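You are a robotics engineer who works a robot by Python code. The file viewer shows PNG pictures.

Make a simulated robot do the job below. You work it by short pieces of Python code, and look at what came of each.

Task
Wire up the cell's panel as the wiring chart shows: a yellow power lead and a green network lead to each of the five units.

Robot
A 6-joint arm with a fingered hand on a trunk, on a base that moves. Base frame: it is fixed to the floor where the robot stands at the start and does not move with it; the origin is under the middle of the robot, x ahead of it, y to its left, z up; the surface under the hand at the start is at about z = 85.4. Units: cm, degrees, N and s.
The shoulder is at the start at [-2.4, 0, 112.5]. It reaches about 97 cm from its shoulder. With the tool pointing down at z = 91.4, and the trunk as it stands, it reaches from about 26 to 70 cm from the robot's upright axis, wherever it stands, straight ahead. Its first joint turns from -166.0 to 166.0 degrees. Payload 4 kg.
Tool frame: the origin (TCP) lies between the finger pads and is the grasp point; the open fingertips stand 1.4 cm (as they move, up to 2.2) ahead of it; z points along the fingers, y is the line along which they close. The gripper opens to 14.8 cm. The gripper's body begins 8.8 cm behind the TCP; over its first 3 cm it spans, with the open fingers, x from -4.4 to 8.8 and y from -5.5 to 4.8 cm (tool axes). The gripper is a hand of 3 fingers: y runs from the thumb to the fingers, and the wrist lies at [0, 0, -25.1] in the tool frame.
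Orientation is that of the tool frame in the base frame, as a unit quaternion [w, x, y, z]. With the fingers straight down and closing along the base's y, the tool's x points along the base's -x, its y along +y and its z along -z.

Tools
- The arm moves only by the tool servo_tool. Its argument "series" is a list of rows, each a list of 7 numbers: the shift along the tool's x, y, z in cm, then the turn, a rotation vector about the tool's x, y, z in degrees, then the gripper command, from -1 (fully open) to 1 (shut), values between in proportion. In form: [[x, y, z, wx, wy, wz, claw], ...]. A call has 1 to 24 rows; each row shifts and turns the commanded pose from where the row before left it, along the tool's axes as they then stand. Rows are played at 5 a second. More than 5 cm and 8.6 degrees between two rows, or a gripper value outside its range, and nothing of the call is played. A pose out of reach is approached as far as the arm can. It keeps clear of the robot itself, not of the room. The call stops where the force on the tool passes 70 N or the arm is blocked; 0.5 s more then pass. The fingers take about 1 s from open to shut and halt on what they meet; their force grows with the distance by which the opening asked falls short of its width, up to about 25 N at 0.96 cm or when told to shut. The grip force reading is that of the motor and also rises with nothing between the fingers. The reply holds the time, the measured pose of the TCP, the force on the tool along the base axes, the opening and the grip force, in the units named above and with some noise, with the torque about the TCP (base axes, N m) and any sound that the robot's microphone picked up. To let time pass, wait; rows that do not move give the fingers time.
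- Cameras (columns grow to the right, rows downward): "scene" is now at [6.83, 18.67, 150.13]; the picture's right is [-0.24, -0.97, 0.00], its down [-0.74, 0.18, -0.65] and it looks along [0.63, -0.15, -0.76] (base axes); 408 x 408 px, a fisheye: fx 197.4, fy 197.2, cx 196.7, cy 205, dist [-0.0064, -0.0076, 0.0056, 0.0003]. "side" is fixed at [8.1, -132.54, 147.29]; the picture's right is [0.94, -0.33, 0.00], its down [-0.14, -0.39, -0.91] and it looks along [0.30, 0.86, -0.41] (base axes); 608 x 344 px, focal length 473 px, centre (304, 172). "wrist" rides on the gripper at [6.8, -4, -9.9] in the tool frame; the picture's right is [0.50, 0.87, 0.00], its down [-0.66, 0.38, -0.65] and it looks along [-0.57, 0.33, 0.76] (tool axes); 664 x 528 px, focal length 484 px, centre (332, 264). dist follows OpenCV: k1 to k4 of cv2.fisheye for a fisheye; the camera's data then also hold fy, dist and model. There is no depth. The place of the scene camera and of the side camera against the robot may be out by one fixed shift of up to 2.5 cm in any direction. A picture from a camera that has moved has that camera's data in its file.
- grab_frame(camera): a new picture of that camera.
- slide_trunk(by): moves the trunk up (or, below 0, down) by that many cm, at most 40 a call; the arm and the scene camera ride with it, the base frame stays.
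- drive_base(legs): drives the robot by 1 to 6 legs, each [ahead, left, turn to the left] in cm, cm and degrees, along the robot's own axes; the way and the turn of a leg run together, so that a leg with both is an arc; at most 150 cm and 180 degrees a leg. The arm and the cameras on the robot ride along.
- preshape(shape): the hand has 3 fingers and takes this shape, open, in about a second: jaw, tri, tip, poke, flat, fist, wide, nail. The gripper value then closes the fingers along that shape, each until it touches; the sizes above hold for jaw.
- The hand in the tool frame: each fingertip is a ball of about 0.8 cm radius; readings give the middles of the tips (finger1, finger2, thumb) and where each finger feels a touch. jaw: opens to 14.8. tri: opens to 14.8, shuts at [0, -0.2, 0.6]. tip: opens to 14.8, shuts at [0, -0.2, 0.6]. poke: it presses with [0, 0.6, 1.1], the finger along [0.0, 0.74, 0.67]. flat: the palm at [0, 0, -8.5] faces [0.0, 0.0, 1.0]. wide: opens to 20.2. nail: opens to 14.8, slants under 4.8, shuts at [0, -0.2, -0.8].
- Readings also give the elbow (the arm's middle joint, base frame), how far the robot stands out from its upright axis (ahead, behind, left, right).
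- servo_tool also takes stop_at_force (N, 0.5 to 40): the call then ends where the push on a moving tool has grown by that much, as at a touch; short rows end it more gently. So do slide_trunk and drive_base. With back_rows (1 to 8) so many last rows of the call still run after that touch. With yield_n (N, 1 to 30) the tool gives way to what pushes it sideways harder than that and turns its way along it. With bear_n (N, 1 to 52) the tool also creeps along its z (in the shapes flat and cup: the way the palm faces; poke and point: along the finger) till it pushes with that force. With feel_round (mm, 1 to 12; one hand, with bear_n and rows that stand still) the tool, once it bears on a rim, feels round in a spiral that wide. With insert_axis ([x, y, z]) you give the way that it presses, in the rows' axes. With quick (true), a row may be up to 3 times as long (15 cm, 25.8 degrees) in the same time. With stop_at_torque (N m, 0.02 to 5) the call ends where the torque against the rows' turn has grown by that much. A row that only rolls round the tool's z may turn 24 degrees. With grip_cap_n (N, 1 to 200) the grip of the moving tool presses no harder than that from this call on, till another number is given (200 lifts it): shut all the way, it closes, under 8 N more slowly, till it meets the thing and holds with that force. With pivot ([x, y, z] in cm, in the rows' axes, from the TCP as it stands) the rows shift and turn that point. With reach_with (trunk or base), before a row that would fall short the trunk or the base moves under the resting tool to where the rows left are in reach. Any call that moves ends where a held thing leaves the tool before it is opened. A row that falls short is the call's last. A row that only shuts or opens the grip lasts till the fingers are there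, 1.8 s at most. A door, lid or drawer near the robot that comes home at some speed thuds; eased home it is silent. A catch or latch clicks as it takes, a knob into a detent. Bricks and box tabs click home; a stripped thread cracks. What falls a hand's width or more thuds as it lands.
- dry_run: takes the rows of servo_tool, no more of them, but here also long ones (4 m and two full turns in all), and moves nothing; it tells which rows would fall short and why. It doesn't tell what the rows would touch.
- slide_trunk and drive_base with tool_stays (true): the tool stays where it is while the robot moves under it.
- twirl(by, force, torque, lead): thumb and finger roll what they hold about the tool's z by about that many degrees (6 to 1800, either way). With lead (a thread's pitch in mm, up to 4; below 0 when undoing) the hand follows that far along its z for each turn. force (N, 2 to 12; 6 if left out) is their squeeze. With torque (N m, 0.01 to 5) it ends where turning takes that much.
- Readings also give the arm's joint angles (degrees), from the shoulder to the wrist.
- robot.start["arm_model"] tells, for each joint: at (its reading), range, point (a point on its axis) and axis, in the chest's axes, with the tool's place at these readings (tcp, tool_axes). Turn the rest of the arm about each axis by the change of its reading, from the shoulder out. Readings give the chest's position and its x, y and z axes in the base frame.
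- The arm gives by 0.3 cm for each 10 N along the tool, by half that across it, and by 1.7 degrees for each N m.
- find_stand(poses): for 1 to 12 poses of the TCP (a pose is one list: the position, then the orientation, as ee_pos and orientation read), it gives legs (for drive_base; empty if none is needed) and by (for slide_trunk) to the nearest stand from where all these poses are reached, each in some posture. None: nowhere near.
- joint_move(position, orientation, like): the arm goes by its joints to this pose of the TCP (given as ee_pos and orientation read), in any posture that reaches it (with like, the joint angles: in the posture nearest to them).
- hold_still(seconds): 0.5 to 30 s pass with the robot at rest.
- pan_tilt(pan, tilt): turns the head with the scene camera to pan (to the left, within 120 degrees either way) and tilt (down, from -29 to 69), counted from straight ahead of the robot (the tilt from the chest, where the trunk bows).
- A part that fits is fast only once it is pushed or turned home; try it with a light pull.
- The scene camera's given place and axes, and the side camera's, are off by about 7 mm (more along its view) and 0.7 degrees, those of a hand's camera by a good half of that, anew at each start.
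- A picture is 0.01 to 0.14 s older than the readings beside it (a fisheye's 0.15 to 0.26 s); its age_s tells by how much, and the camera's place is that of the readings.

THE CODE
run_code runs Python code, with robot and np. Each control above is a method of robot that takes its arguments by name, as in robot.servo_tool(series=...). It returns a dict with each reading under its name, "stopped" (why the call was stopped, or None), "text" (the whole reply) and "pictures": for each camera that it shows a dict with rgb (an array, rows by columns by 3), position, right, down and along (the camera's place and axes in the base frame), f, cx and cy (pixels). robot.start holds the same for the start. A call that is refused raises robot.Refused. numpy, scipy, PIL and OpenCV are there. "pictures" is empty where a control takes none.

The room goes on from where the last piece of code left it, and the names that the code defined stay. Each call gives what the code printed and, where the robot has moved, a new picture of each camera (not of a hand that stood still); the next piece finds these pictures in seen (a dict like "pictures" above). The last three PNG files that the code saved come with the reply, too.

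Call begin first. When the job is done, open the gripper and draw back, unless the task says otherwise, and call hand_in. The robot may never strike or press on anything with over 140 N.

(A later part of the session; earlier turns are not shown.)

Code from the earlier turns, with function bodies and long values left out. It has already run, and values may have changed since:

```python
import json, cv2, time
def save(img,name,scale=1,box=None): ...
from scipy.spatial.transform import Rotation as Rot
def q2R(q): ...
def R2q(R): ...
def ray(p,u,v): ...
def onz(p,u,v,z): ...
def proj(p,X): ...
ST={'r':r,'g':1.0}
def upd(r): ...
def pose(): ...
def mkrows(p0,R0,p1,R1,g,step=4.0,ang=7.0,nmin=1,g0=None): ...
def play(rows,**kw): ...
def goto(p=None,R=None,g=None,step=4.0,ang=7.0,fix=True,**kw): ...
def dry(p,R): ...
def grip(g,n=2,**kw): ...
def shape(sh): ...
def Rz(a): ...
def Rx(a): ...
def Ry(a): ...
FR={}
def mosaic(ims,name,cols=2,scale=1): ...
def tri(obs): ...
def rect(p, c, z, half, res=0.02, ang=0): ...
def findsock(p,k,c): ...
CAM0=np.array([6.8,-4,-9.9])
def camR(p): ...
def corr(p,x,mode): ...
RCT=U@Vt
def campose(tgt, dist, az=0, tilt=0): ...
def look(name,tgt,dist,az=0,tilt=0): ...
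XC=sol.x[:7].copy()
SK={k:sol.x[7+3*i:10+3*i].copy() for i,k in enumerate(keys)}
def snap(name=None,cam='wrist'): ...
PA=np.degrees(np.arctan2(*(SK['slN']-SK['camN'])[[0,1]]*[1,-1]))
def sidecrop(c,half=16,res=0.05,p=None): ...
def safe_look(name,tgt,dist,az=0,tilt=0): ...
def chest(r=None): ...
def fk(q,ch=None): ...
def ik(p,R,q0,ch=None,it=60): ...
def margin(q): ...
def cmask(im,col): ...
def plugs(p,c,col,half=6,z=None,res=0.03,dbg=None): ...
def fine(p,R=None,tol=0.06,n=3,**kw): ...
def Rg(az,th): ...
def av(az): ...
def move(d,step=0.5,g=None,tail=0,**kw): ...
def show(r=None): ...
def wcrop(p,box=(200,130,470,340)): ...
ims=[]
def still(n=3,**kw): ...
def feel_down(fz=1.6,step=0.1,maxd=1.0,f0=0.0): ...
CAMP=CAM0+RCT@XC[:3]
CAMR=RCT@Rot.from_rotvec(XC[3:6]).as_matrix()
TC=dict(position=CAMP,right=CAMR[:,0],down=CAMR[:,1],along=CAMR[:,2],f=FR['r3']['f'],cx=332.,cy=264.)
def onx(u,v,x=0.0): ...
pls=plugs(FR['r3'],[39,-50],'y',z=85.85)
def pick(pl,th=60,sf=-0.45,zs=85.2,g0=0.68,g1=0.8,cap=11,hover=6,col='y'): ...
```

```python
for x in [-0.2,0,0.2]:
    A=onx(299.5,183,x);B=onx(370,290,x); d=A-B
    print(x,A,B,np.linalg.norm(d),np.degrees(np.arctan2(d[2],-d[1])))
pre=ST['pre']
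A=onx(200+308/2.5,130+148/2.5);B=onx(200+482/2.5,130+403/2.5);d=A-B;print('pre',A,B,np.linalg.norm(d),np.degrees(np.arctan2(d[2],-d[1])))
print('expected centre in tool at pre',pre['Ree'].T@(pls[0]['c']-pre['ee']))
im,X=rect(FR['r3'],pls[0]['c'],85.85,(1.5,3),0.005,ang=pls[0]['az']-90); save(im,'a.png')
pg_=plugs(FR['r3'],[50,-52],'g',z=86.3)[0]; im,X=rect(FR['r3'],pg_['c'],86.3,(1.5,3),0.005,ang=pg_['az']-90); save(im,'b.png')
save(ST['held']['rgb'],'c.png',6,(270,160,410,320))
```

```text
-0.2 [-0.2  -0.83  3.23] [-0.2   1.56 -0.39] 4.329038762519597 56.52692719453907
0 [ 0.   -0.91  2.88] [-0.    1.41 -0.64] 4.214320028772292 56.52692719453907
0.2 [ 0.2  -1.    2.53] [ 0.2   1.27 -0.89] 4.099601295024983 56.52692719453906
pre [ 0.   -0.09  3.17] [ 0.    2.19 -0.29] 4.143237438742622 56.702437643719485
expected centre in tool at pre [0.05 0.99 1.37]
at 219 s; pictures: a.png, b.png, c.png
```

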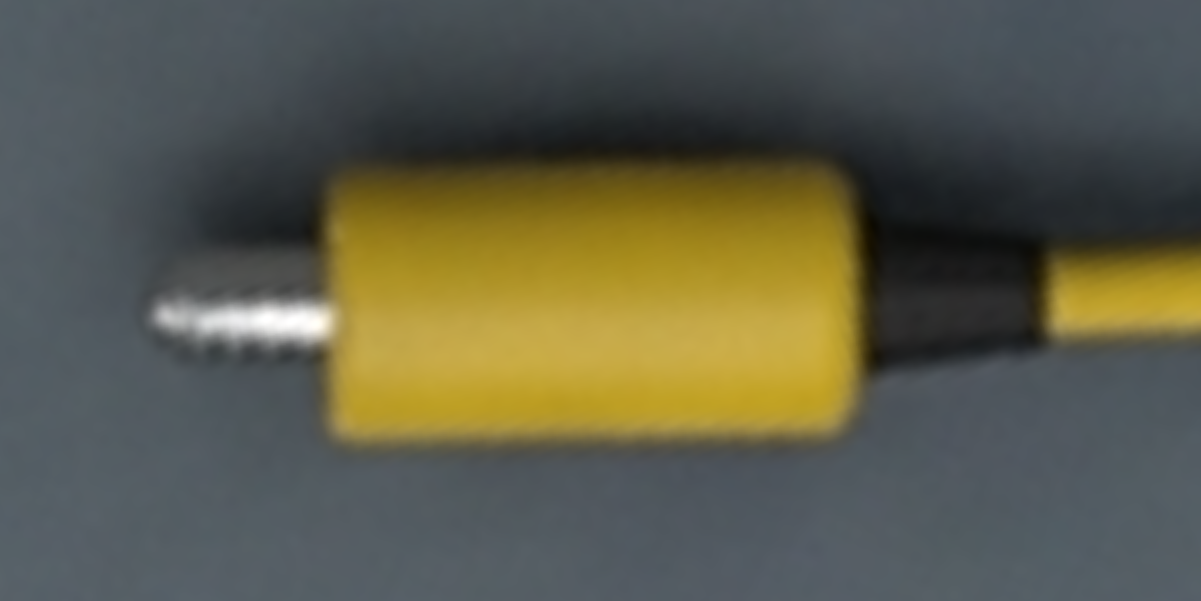

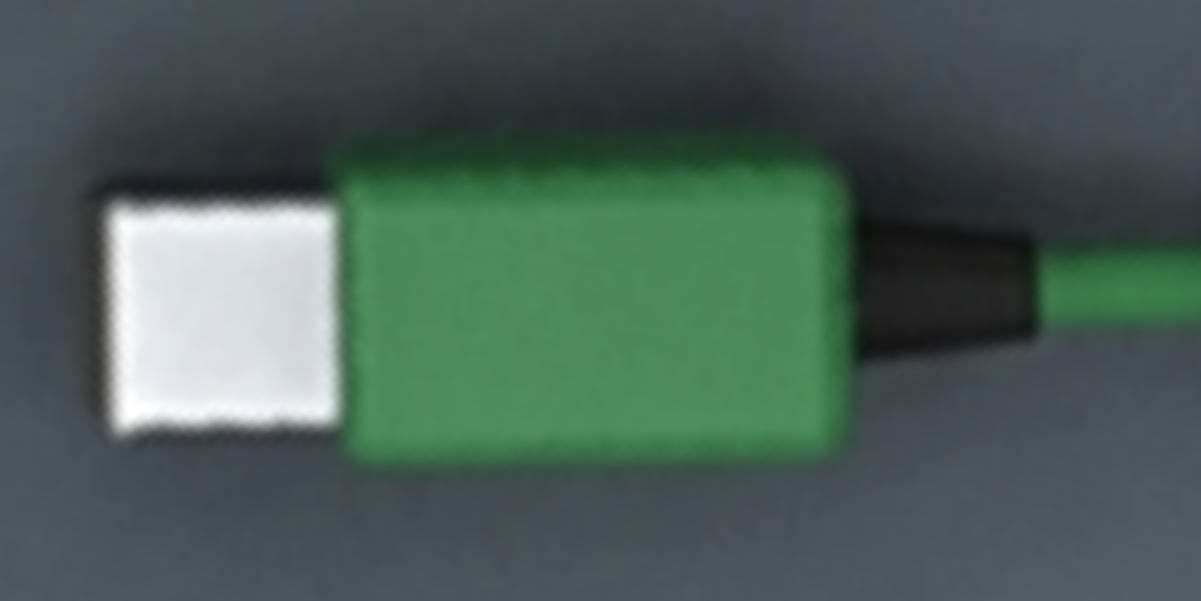

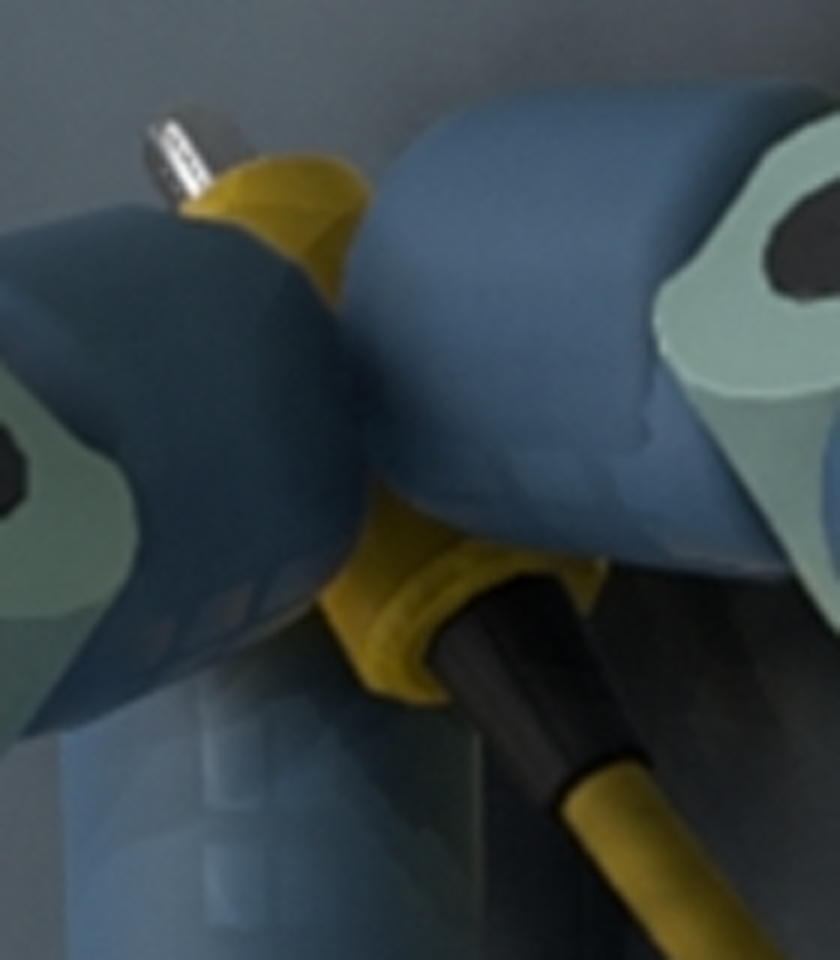

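```python
TIP=np.array([-0.1,-0.87,3.1]); TH=60
def tip_now(): 
    p,R=pose(); return p+R@TIP
def tip_to(X,R,**kw): return goto(np.array(X)-R@TIP,R,**kw)
Ri=Rg(90+PA,TH-90)
move([0,0,6],2)
X=SK['slP']+[0,0,6]
print(dry(X-Ri@TIP,Ri))
tip_to([45,-42,98],Rg(90+PA,15),step=3,ang=6); show()
tip_to(X,Ri,step=3,ang=6); show()
fine(SK['slP']+[0,0,1.5]-Ri@TIP,Ri); show()
def mark(p,pts,name,box=(220,90,420,310),sc=5):
    im=cv2.resize(p['rgb'][box[1]:box[3],box[0]:box[2]],None,fx=sc,fy=sc,interpolation=cv2.INTER_CUBIC)
    for X,col in pts:
        uv=proj(p,X)[0]; c=((uv-box[:2]+0.5)*sc-0.5)
        cv2.drawMarker(im,(int(round(c[0])),int(round(c[1]))),col,cv2.MARKER_CROSS,14,1)
    if name: save(im,name)
    return im
p=snap('i1'); mark(p,[(SK['slP'],(255,0,0)),(tip_now(),(0,255,255))],'a.png')
```

```text
every row is in reach
fingertips at the last pose, as now bent (base frame): [[55.1, -31.0, 97.5], [52.8, -31.3, 97.5], [53.9, -30.2, 97.2]]
222.1 ee [45.48, -43.79, 100.76] F [-0.7, -0.2, -0.8] w 1.32 gf 10.8 tips [[1.05, 0.24, 0.41], [-1.2, 0.31, 0.37], [0.01, -0.7, 0.27]] touch [[0.5, 0.37, 0.5], [-0.71, 0.44, 0.46], [0.05, -0.14, 0.55]]
224.2 ee [53.61, -30.54, 97.8] F [-0.2, 0.3, 0.1] w 1.23 gf 10.6 tips [[1.05, 0.24, 0.41], [-1.2, 0.31, 0.37], [0.01, -0.7, 0.27]] touch [[0.47, 0.37, 0.44], [-0.75, 0.36, 0.48], [0.0, -0.13, 0.56]]
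227.1 ee [53.81, -30.59, 93.44] F [0.0, 0.3, 0.8] w 1.22 gf 11.2 tips [[0.97, 0.31, 0.38], [-0.99, 0.35, 0.45], [0.01, -0.7, 0.27]] touch [[0.56, 0.43, 0.52], [-0.68, 0.42, 0.48], [0.0, -0.15, 0.51]]
at 227 s; pictures: scene, wrist, side, a.png
```

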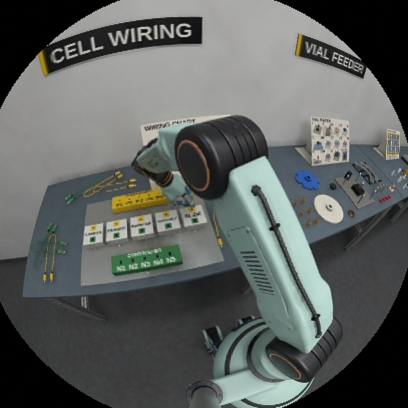

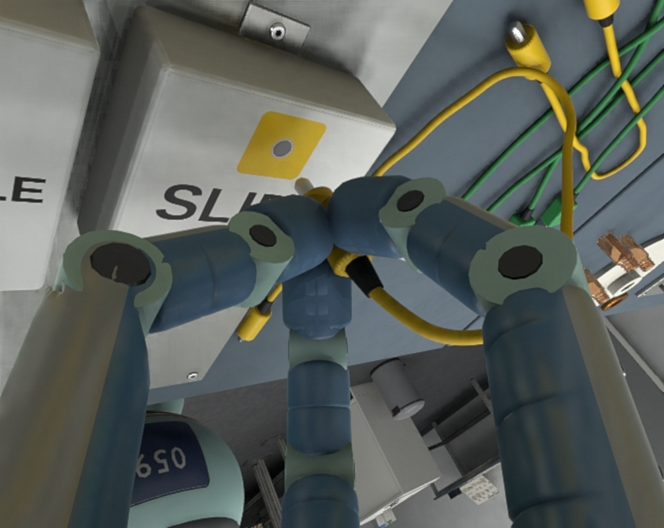

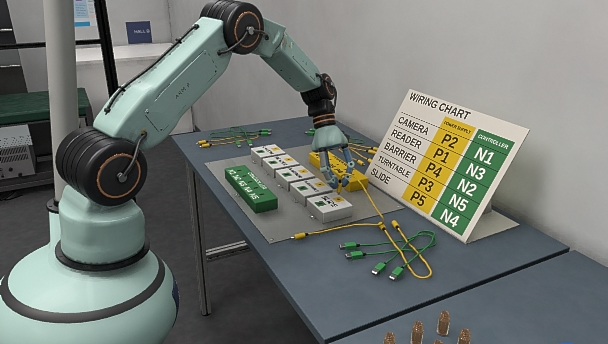

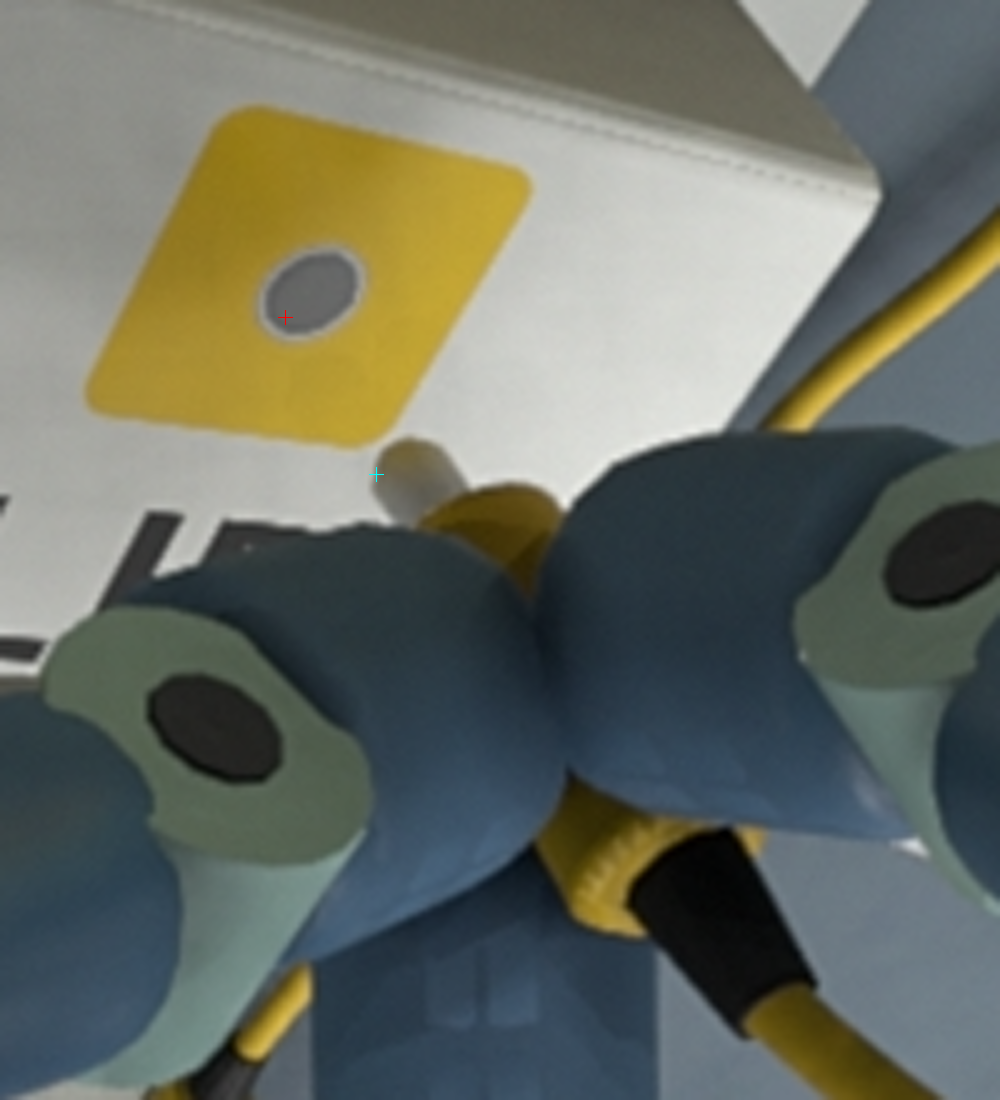

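```python
def axis_t(th=None):
    th=TH if th is None else th
    return np.array([0,-np.cos(np.radians(th)),np.sin(np.radians(th))])
def t2w(p,Xt): return p['position']+camR(p)@CAMR.T@(np.asarray(Xt)-CAMP)
TIP=onx(302,185.2,-0.05)+0.275*axis_t(); print(TIP)
def align(k,h,n=2,c=None):
    for i in range(n):
        p=snap(); b=findsock(p,k,SK[k] if c is None else c)
        if not b: print('socket not found'); return None
        e=b[1]+[0,0,h]-t2w(p,TIP); print('err',e,'sock',b[1]-SK[k],b[2:])
        if np.linalg.norm(e)<0.04: break
        move(e,0.5,tail=2)
    return b[1]
c=align('slP',0.7,3)
p=snap(); ims=[mark(p,[(c,(255,0,0)),(t2w(p,TIP),(0,255,255))],None,(250,130,370,250))]
def press(maxd,step=0.1,fmax=3.0,verbose=True):
    d=0;log=[]
    while d<maxd-1e-6:
        r=move([0,0,-step],step,tail=3); d+=step
        f=np.array(r.get('mean force') or r['contact_force']); log.append((tip_now()[2]-88.76,*f))
        snd=[l for l in r['text'].split('\n') if any(x in l for x in ['sound','heard','click','thud','microphone'])]
        if verbose: print('%.2f'%(tip_now()[2]-88.76),f,snd or '')
        if f[2]>fmax or r['stopped']: break
    return np.array(log)
press(1.2,0.1,2.5)
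p=snap(); ims.append(mark(p,[(c,(255,0,0)),(t2w(p,TIP),(0,255,255))],None,(250,130,370,250))); mosaic(ims,'a.png'); show()
```

```text
[-0.05 -0.94  3.15]
err [ 0.01 -0.07 -0.82] sock [ 0.22 -0.07 -0.  ] (0.5068, np.float64(0.78), np.float64(0.78))
err [-0.11 -0.12 -0.12] sock [ 0.16 -0.12 -0.  ] (0.516, np.float64(0.8), np.float64(0.8))
err [0.14 0.12 0.2 ] sock [ 0.21 -0.1  -0.  ] (0.514, np.float64(0.8), np.float64(0.78))
0.53 [-0.28  0.16  0.11] 
0.45 [-0.14  0.11 -0.1 ] 
0.31 [ 0.05  0.04 -0.36] 
0.41 [ 0.03 -0.14 -0.38] 
0.12 [ 0.04 -0.06 -0.26] 
0.08 [-0.14  0.1  -0.05] 
STOPPED: stopped in row 4: the held thing left the tool; the commanded pose is now the measured one
-0.01 [-0.1  -0.42 -0.02] 
236.4 ee [53.94, -30.68, 91.95] F [-0.1, -0.42, -0.02] w 1.33 gf 10.4 tips [[1.02, 0.24, 0.26], [-1.14, 0.28, 0.34], [-0.04, -0.59, 0.04]] touch [[0.47, 0.42, 0.75], [-0.52, 0.38, 0.71], None]
at 236 s; pictures: scene, wrist, side, a.png
```

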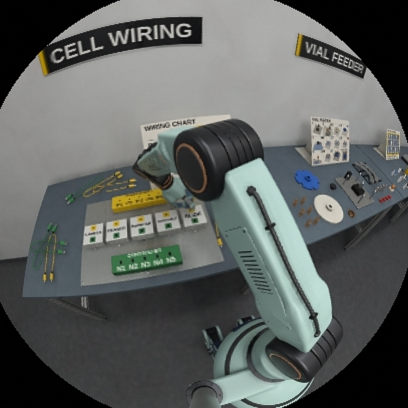

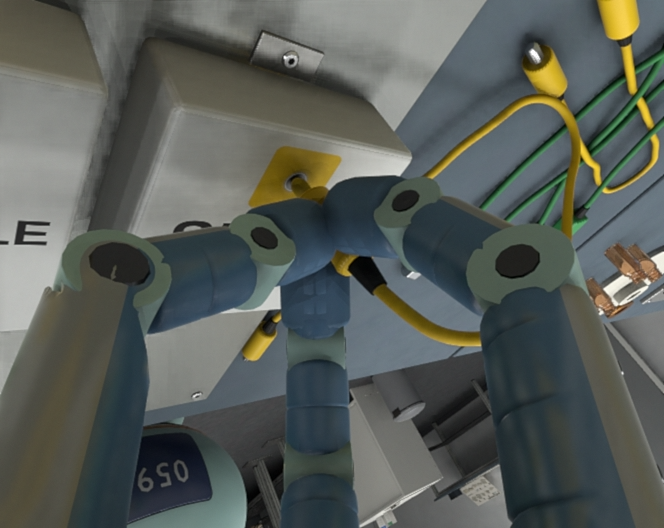

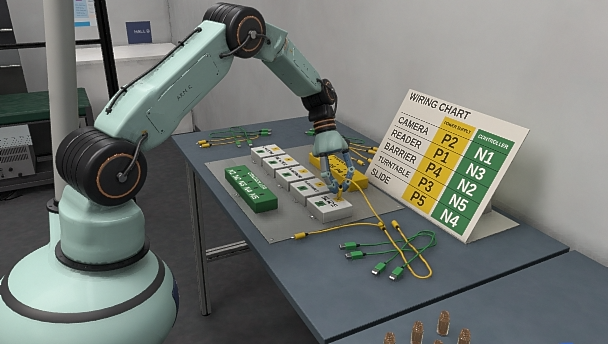

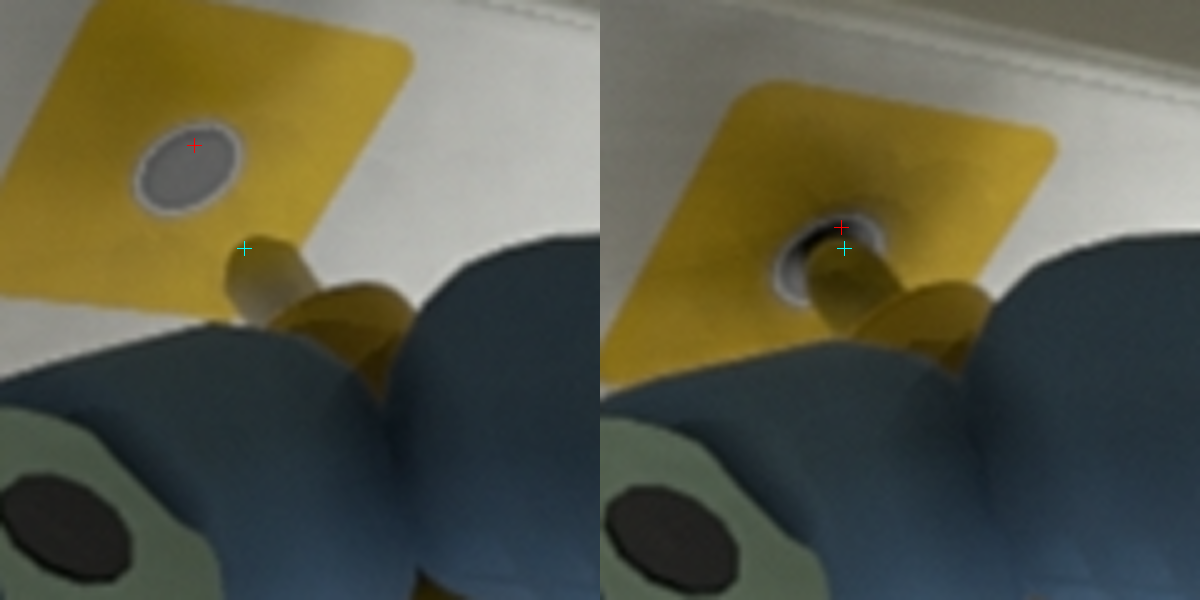

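```python
BOX=(250,130,400,310)
ims=[]
for i in range(3):
    lg=press(0.3,0.1,3.5); show(); ims.append(mark(snap(),[],None,BOX,4))
    if lg[-1,3]>3.5: break
mosaic(ims,'a.png',3)
```

```text
0.07 [-0.5  -0.61  0.83] 
0.02 [ 0.37 -0.71  1.71] 
-0.06 [ 0.36 -0.9   2.48] 
239.1 ee [53.96, -30.77, 91.9] F [0.36, -0.9, 2.48] w 1.32 gf 11.0 tips [[1.02, 0.15, 0.44], [-1.14, 0.28, 0.34], [-0.04, -0.59, 0.04]] touch [[0.51, 0.43, 0.76], [-0.67, 0.34, 0.74], None]
STOPPED: stopped in row 4: the held thing left the tool; the commanded pose is now the measured one
-0.17 [ 0.48 -1.15  3.5 ] 
240.2 ee [54.05, -30.73, 91.79] F [0.48, -1.15, 3.5] w 1.32 gf 10.8 tips [[1.02, 0.15, 0.44], [-1.14, 0.28, 0.34], [-0.04, -0.59, 0.04]] touch [[0.53, 0.4, 0.91], [-0.59, 0.43, 0.78], None]
-0.18 [ 0.33 -0.2   2.61] 
STOPPED: stopped in row 3: the held thing left the tool; the commanded pose is now the measured one
-0.20 [ 0.72 -0.48  4.11] 
242.0 ee [54.05, -30.74, 91.76] F [0.72, -0.48, 4.11] w 1.29 gf 10.9 tips [[1.02, 0.15, 0.44], [-1.14, 0.28, 0.34], [0.03, -0.49, 0.15]] touch [[0.53, 0.33, 0.87], [-0.62, 0.4, 0.79], None]
at 242 s; pictures: scene, wrist, side, a.png
```

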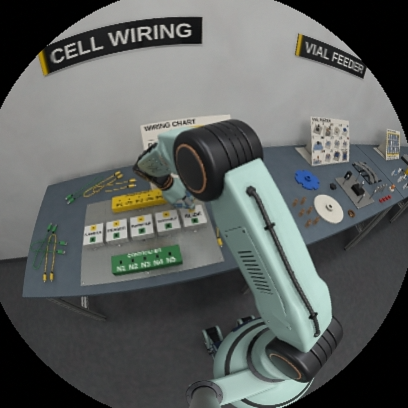

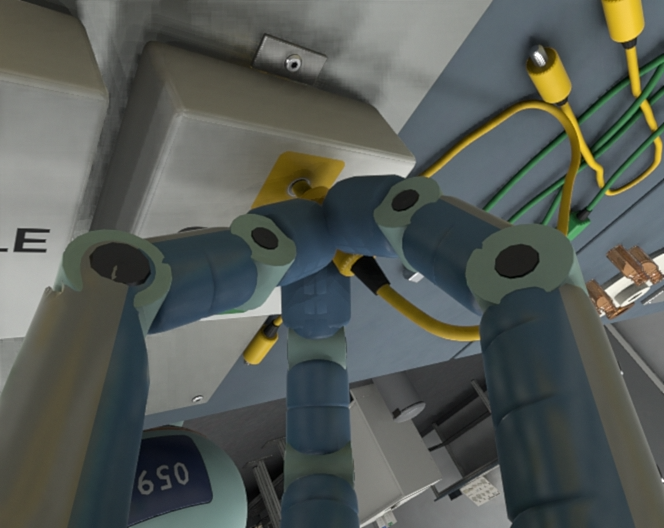

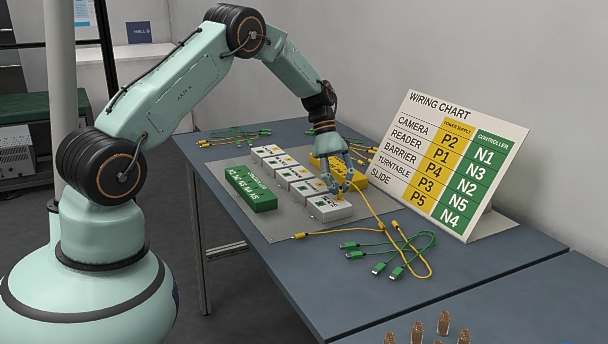

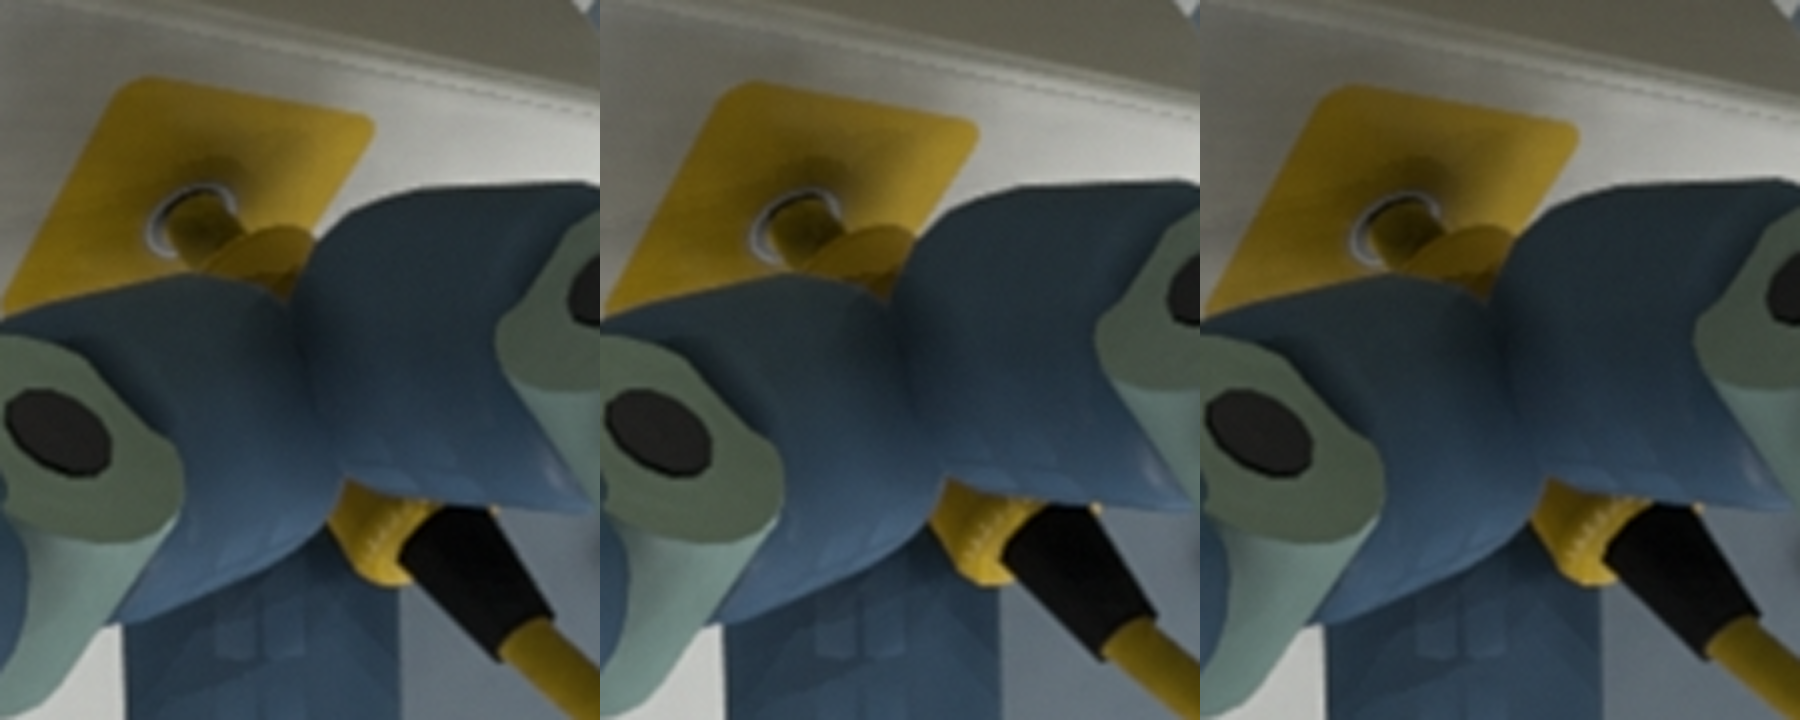

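```python
move(0.2*av(90+PA),0.1,tail=3); show()
ims=[]
for i in range(3):
    lg=press(0.3,0.1,8); show(); ims.append(mark(snap(),[],None,BOX,4))
    if lg[-1,3]>8: break
mosaic(ims,'a.png',3)
```

```text
STOPPED: stopped in row 4: the held thing left the tool; the commanded pose is now the measured one
243.1 ee [53.99, -30.58, 91.71] F [0.47, -1.73, 3.39] w 1.29 gf 11.1 tips [[1.02, 0.15, 0.44], [-1.14, 0.28, 0.34], [0.03, -0.49, 0.15]] touch [[0.62, 0.4, 0.86], [-0.6, 0.5, 0.95], None]
-0.26 [-0.01 -0.15  2.3 ] 
-0.30 [ 0.44 -0.84  4.48] 
-0.24 [-0.35 -0.84  5.38] 
245.9 ee [54.05, -30.53, 91.72] F [-0.35, -0.84, 5.38] w 1.29 gf 11.0 tips [[1.02, 0.15, 0.44], [-1.14, 0.28, 0.34], [0.03, -0.49, 0.15]] touch [[0.63, 0.41, 1.03], [-0.63, 0.45, 1.04], None]
-0.47 [-0.02 -0.38  5.08] 
-0.73 [ 0.3  -0.5   5.42] 
-0.67 [-0.2  -0.48  5.82] 
248.7 ee [54.06, -30.47, 91.29] F [-0.2, -0.48, 5.82] w 1.29 gf 11.1 tips [[1.02, 0.15, 0.44], [-1.12, 0.41, 0.42], [0.03, -0.49, 0.15]] touch [[0.54, 0.41, 0.97], [-0.56, 0.57, 0.94], None]
-0.72 [-0.41 -0.47  6.42] 
-0.78 [ 0.22 -1.03  6.37] 
-1.00 [0.1  0.08 6.42] 
251.5 ee [54.05, -30.49, 90.96] F [0.1, 0.08, 6.42] w 1.28 gf 11.5 tips [[1.02, 0.15, 0.44], [-1.12, 0.41, 0.42], [0.03, -0.49, 0.15]] touch [[0.61, 0.33, 1.02], [-0.55, 0.61, 0.9], None]
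at 252 s; pictures: scene, wrist, side, a.png
```

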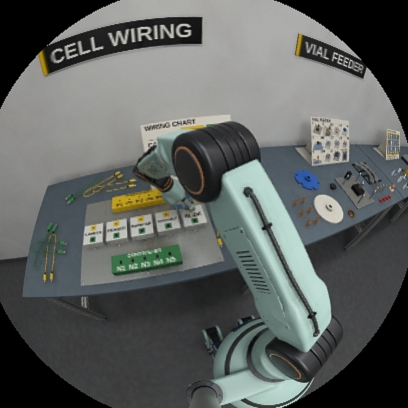

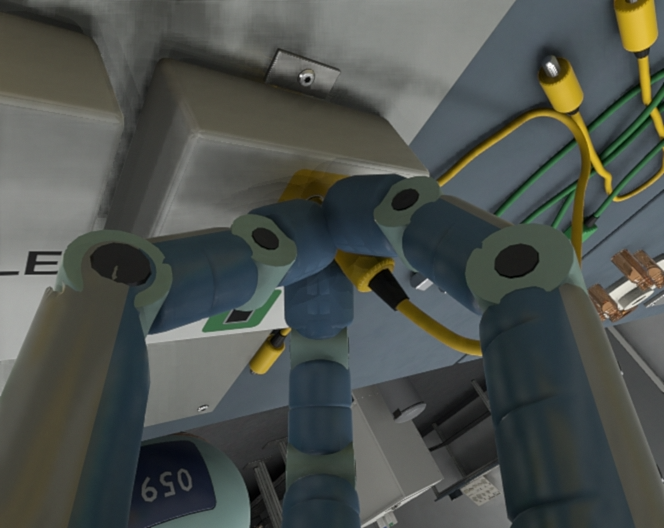

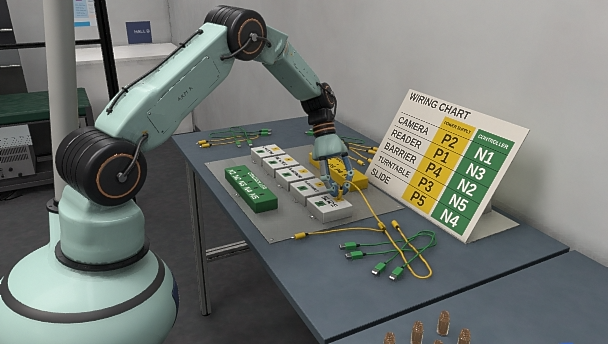

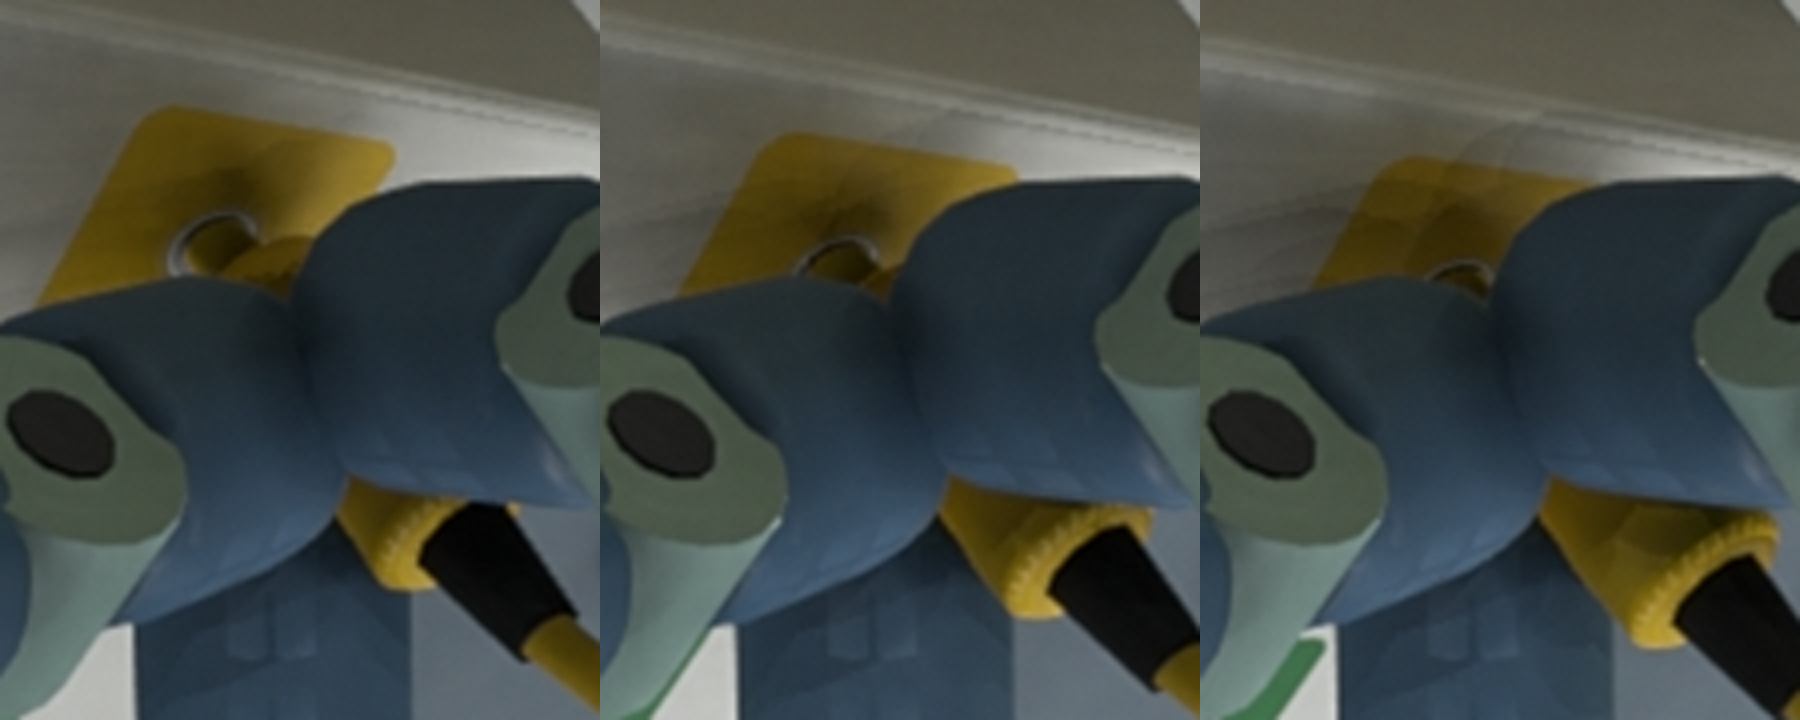

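```python
move([0,0,0.15],0.1,tail=2); show()
ims=[]
for g in [0.85,0.7,0.5]:
    grip(g,3); show(); ims.append(mark(snap(),[],None,(250,130,420,330),3.5))
mosaic(ims,'a.png',3)
save(sidecrop(SK['slP']+[0,0,3],8,0.025),'b.png')
```

```text
254.5 ee [54.07, -30.49, 90.98] F [-0.98, -0.08, 3.09] w 1.28 gf 10.8 tips [[1.02, 0.15, 0.44], [-1.14, 0.33, 0.39], [0.03, -0.49, 0.15]] touch [[0.68, 0.38, 0.95], [-0.6, 0.51, 0.94], None]
255.7 ee [54.05, -30.54, 90.86] F [-0.92, 1.31, 0.95] w 0.97 gf 0.1 tips [[1.27, 0.96, 0.71], [-1.38, 0.73, 0.71], [0.03, -1.28, 0.56]] touch [[0.57, 0.91, 0.6], [-0.67, 0.82, 0.77], None]
257.0 ee [54.16, -30.5, 91.03] F [-0.21, -0.47, 1.87] w 2.29 gf 0.0 tips [[1.72, 0.98, 0.57], [-1.75, 0.98, 0.61], [-0.03, -1.85, 0.56]] touch [None, None, [0.16, -1.94, 1.38]]
258.3 ee [54.13, -30.58, 91.3] F [0.29, -2.98, 7.82] w 3.72 gf 0.1 tips [[2.27, 1.28, 0.53], [-2.32, 1.26, 0.56], [-0.01, -2.46, 0.44]] touch [None, None, [-0.07, -2.64, 1.42]]
at 258 s; pictures: scene, wrist, side, a.png, b.png
```

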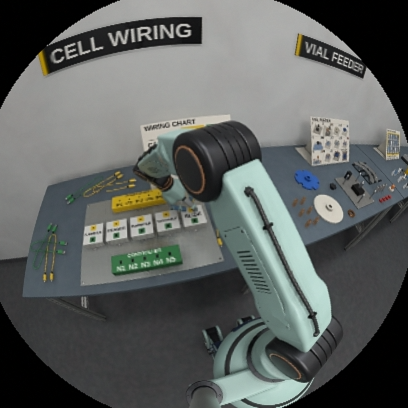

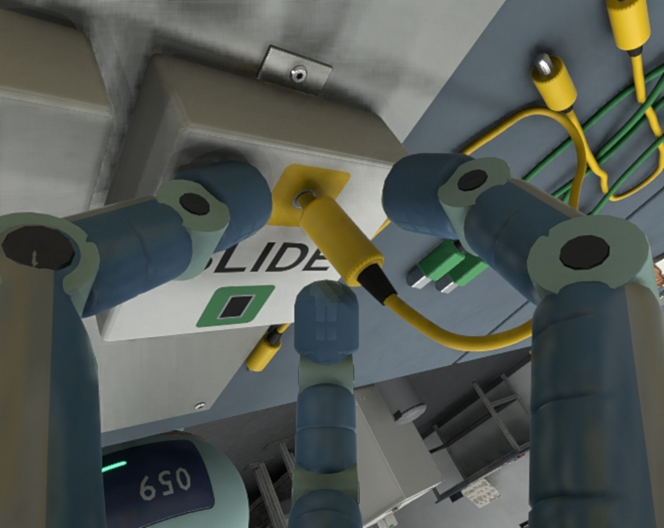

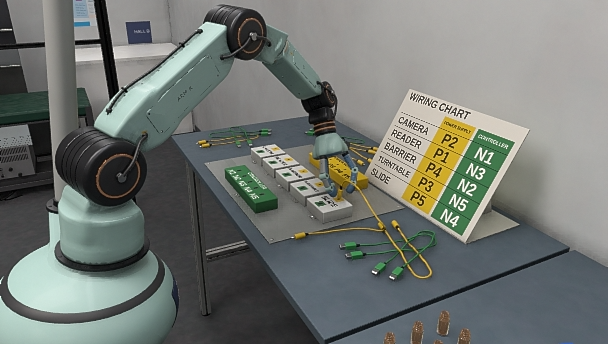

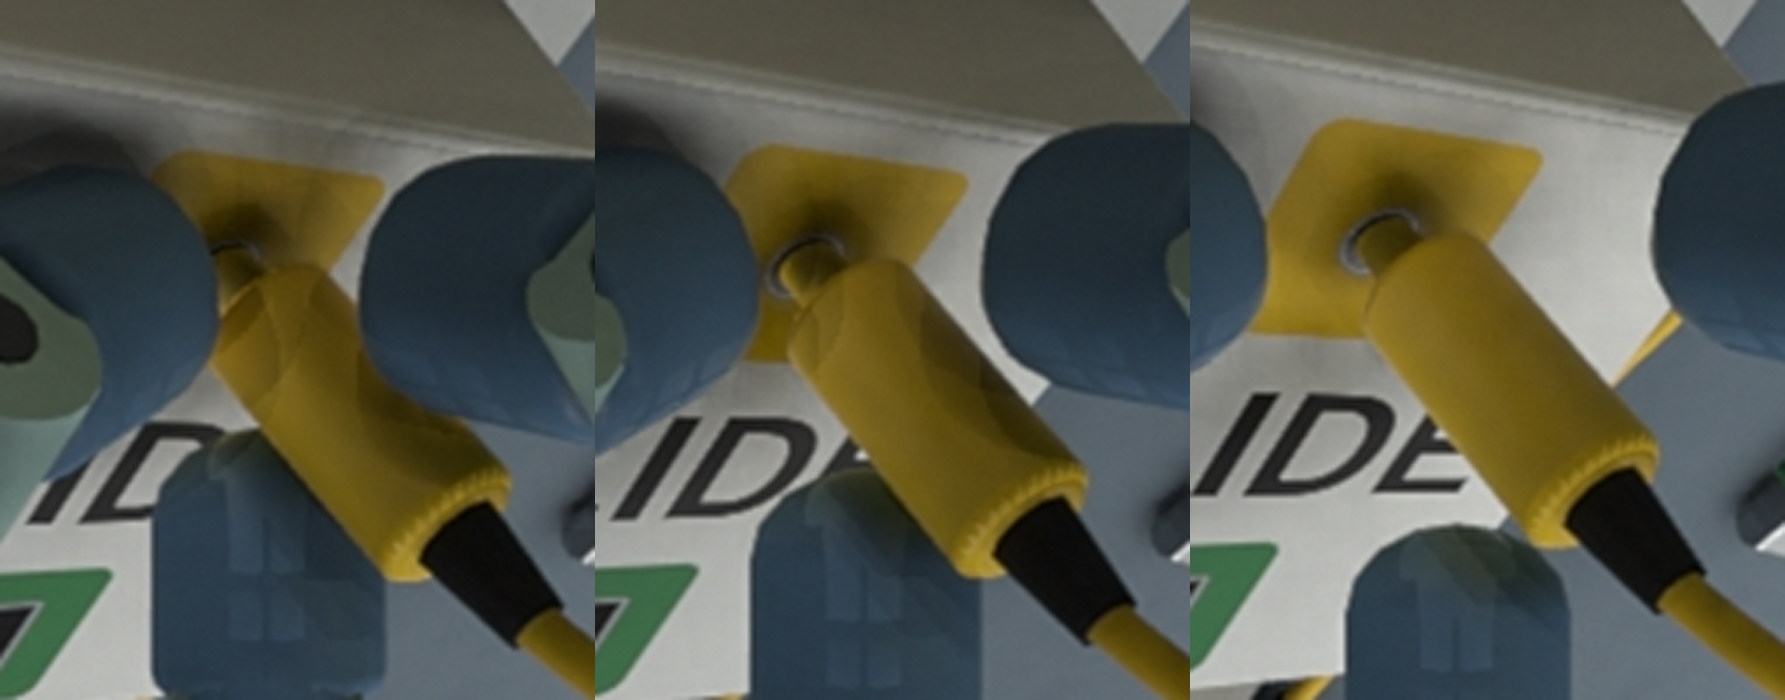

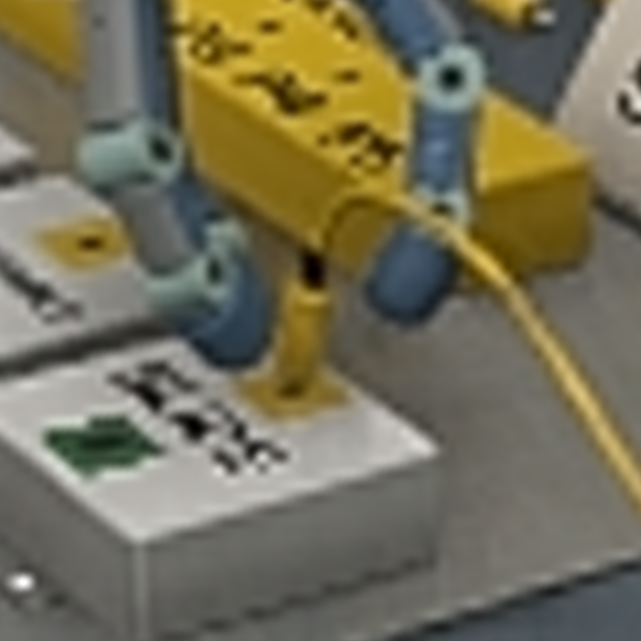

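```python
move([0,0,1.0],0.5,tail=1); show()
Rv=Rg(90+PA,0)
cs=c.copy(); print(cs)
fine(cs+[0,0,2.3+0.55],Rv,step=0.5,ang=5); show()
p=snap(); ims=[mark(p,[(cs,(255,0,0)),(cs+[0,0,3.2],(255,0,0))],None,(250,130,420,330),3.5)]
grip(0.75,2,grip_cap_n=8); show()
grip(1.0,3,grip_cap_n=8); show(); ims.append(mark(snap(),[],None,(250,130,420,330),3.5))
grip(1.0,3,grip_cap_n=22); show(); ims.append(mark(snap(),[],None,(250,130,420,330),3.5))
mosaic(ims,'a.png',3)
```

```text
259.3 ee [54.02, -30.61, 92.1] F [-0.7, -0.6, 1.9] w 3.83 gf 0.0 tips [[2.27, 1.28, 0.53], [-2.32, 1.26, 0.56], [-0.03, -3.42, 0.77]] touch [None, None, [0.0, -3.63, 1.79]]
[ 54.01 -31.53  88.76]
goto err 0.3072529418514593 0.4196931580985115
262.8 ee [53.86, -31.54, 91.75] F [1.0, -0.2, 0.2] w 3.63 gf 0.0 tips [[2.27, 1.28, 0.53], [-2.32, 1.26, 0.56], [-0.06, -2.71, 0.66]] touch None
264.5 ee [53.89, -31.54, 91.73] F [-0.09, -0.08, -0.1] w 1.7 gf 0.0 tips [[1.55, 0.88, 0.71], [-1.67, 0.96, 0.69], [0.04, -1.79, 0.7]] touch None
265.9 ee [53.9, -31.45, 91.61] F [-0.1, 0.39, 0.26] w 1.12 gf 7.5 tips [[1.12, 0.54, 0.5], [-1.04, 0.65, 0.49], [-0.02, -1.15, 0.49]] touch [[0.61, 0.27, 0.47], [-0.48, 0.3, 0.52], [0.02, -0.64, 0.59]]
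266.6 ee [53.9, -31.42, 91.63] F [0.2, 0.34, 0.49] w 1.06 gf 22.2 tips [[1.12, 0.54, 0.5], [-0.94, 0.54, 0.49], [0.01, -0.99, 0.55]] touch [[0.61, 0.46, 0.4], [-0.47, 0.35, 0.56], [0.05, -0.67, 0.53]]
at 267 s; pictures: scene, wrist, side, a.png
```

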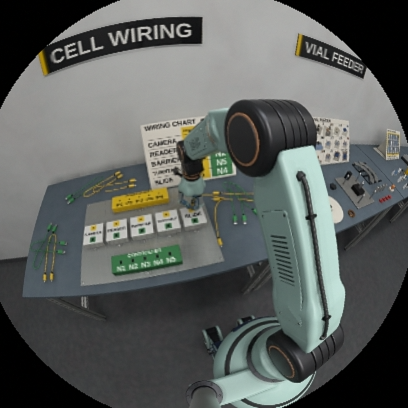

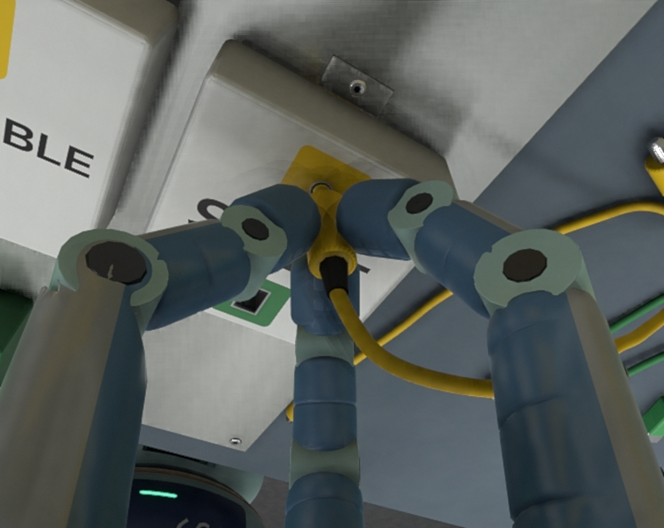

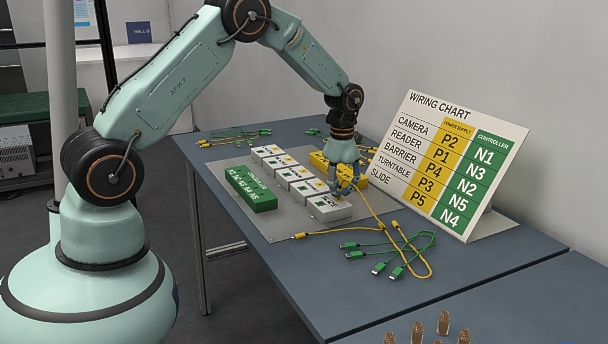

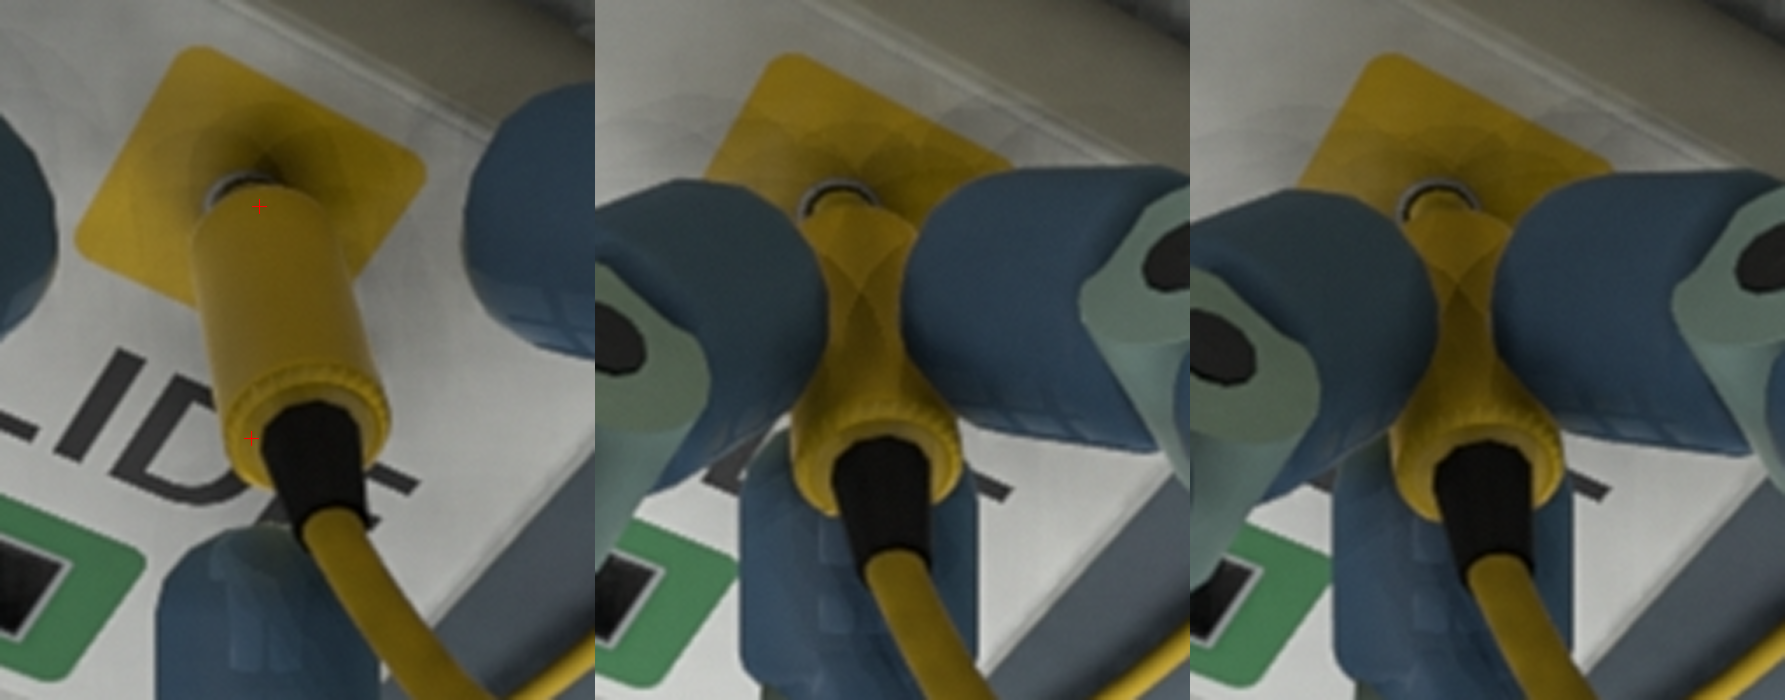

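```python
def snd(r): return [l for l in r['text'].split('\n') if any(x in l for x in ['sound','heard','click','thud','microphone','snap'])]
def press(maxd,step=0.1,fmax=3.0,verbose=True):
    d=0;log=[]
    while d<maxd-1e-6:
        r=move([0,0,-step],step,tail=3); d+=step
        f=np.array(r.get('mean force') or r['contact_force']); log.append((r['ee_pos'][2]-88.76,*f))
        if verbose: print('%.2f'%(r['ee_pos'][2]-88.76),f,snd(r) or '')
        if f[2]>fmax: break
    return np.array(log)
move(-0.15*snap()['right'],0.1,tail=2); show()
ims=[]
for i in range(4):
    lg=press(0.4,0.1,20); show(); ims.append(mark(snap(),[],None,(250,130,420,330),2.5))
    if lg[-1,3]>20: break
mosaic(ims,'a.png',4)
```

```text
267.5 ee [53.96, -31.4, 91.58] F [0.43, -0.94, -0.46] w 1.06 gf 21.8 tips [[1.01, 0.61, 0.5], [-0.94, 0.54, 0.49], [0.01, -0.99, 0.55]] touch [[0.64, 0.44, 0.46], [-0.51, 0.39, 0.56], [-0.03, -0.55, 0.55]]
2.82 [ 0.37 -1.66  0.43] 
2.72 [ 0.51 -1.62  2.61] 
2.67 [ 0.48 -0.84  4.74] 
2.73 [ 0.95 -1.86  4.65] 
271.1 ee [53.84, -31.38, 91.49] F [0.95, -1.86, 4.65] w 1.1 gf 22.0 tips [[0.94, 0.62, 0.57], [-0.95, 0.67, 0.58], [0.01, -0.99, 0.55]] touch [[0.51, 0.37, 0.42], [-0.47, 0.44, 0.49], [0.06, -0.42, 0.47]]
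2.71 [ 1.58 -1.    5.47] 
2.68 [ 1.4  -0.9   6.58] 
2.54 [ 1.34 -0.48  8.58] 
2.51 [ 0.46 -0.69  9.27] 
274.7 ee [53.9, -31.49, 91.27] F [0.46, -0.69, 9.27] w 1.09 gf 22.2 tips [[1.03, 0.54, 0.33], [-0.95, 0.67, 0.58], [-0.02, -0.97, 0.42]] touch [[0.6, 0.42, 0.38], [-0.51, 0.44, 0.54], [-0.05, -0.46, 0.51]]
2.54 [ 0.14 -0.96 11.  ] 
2.44 [-0.48 -0.69 12.68] 
2.42 [-0.28 -0.26 13.48] 
2.23 [ 1.1  -0.25 10.69] 
278.3 ee [53.81, -31.29, 90.99] F [1.1, -0.25, 10.69] w 1.14 gf 22.6 tips [[1.03, 0.54, 0.33], [-0.97, 0.54, 0.5], [-0.02, -0.97, 0.42]] touch [[0.61, 0.48, 0.47], [-0.55, 0.37, 0.59], [0.09, -0.51, 0.45]]
2.07 [-0.39 -0.52  9.78] ['heard: snap']
2.03 [-0.85 -0.34 10.31] 
2.05 [ 0.63 -0.2  12.86] 
2.03 [-0.77  1.05 15.3 ] 
281.9 ee [53.93, -31.3, 90.79] F [-0.77, 1.05, 15.3] w 1.16 gf 22.5 tips [[1.03, 0.54, 0.33], [-1.06, 0.49, 0.58], [0.01, -1.02, 0.43]] touch [[0.53, 0.4, 0.37], [-0.53, 0.46, 0.39], [-0.01, -0.61, 0.57]]
at 282 s; pictures: scene, wrist, side, a.png
```

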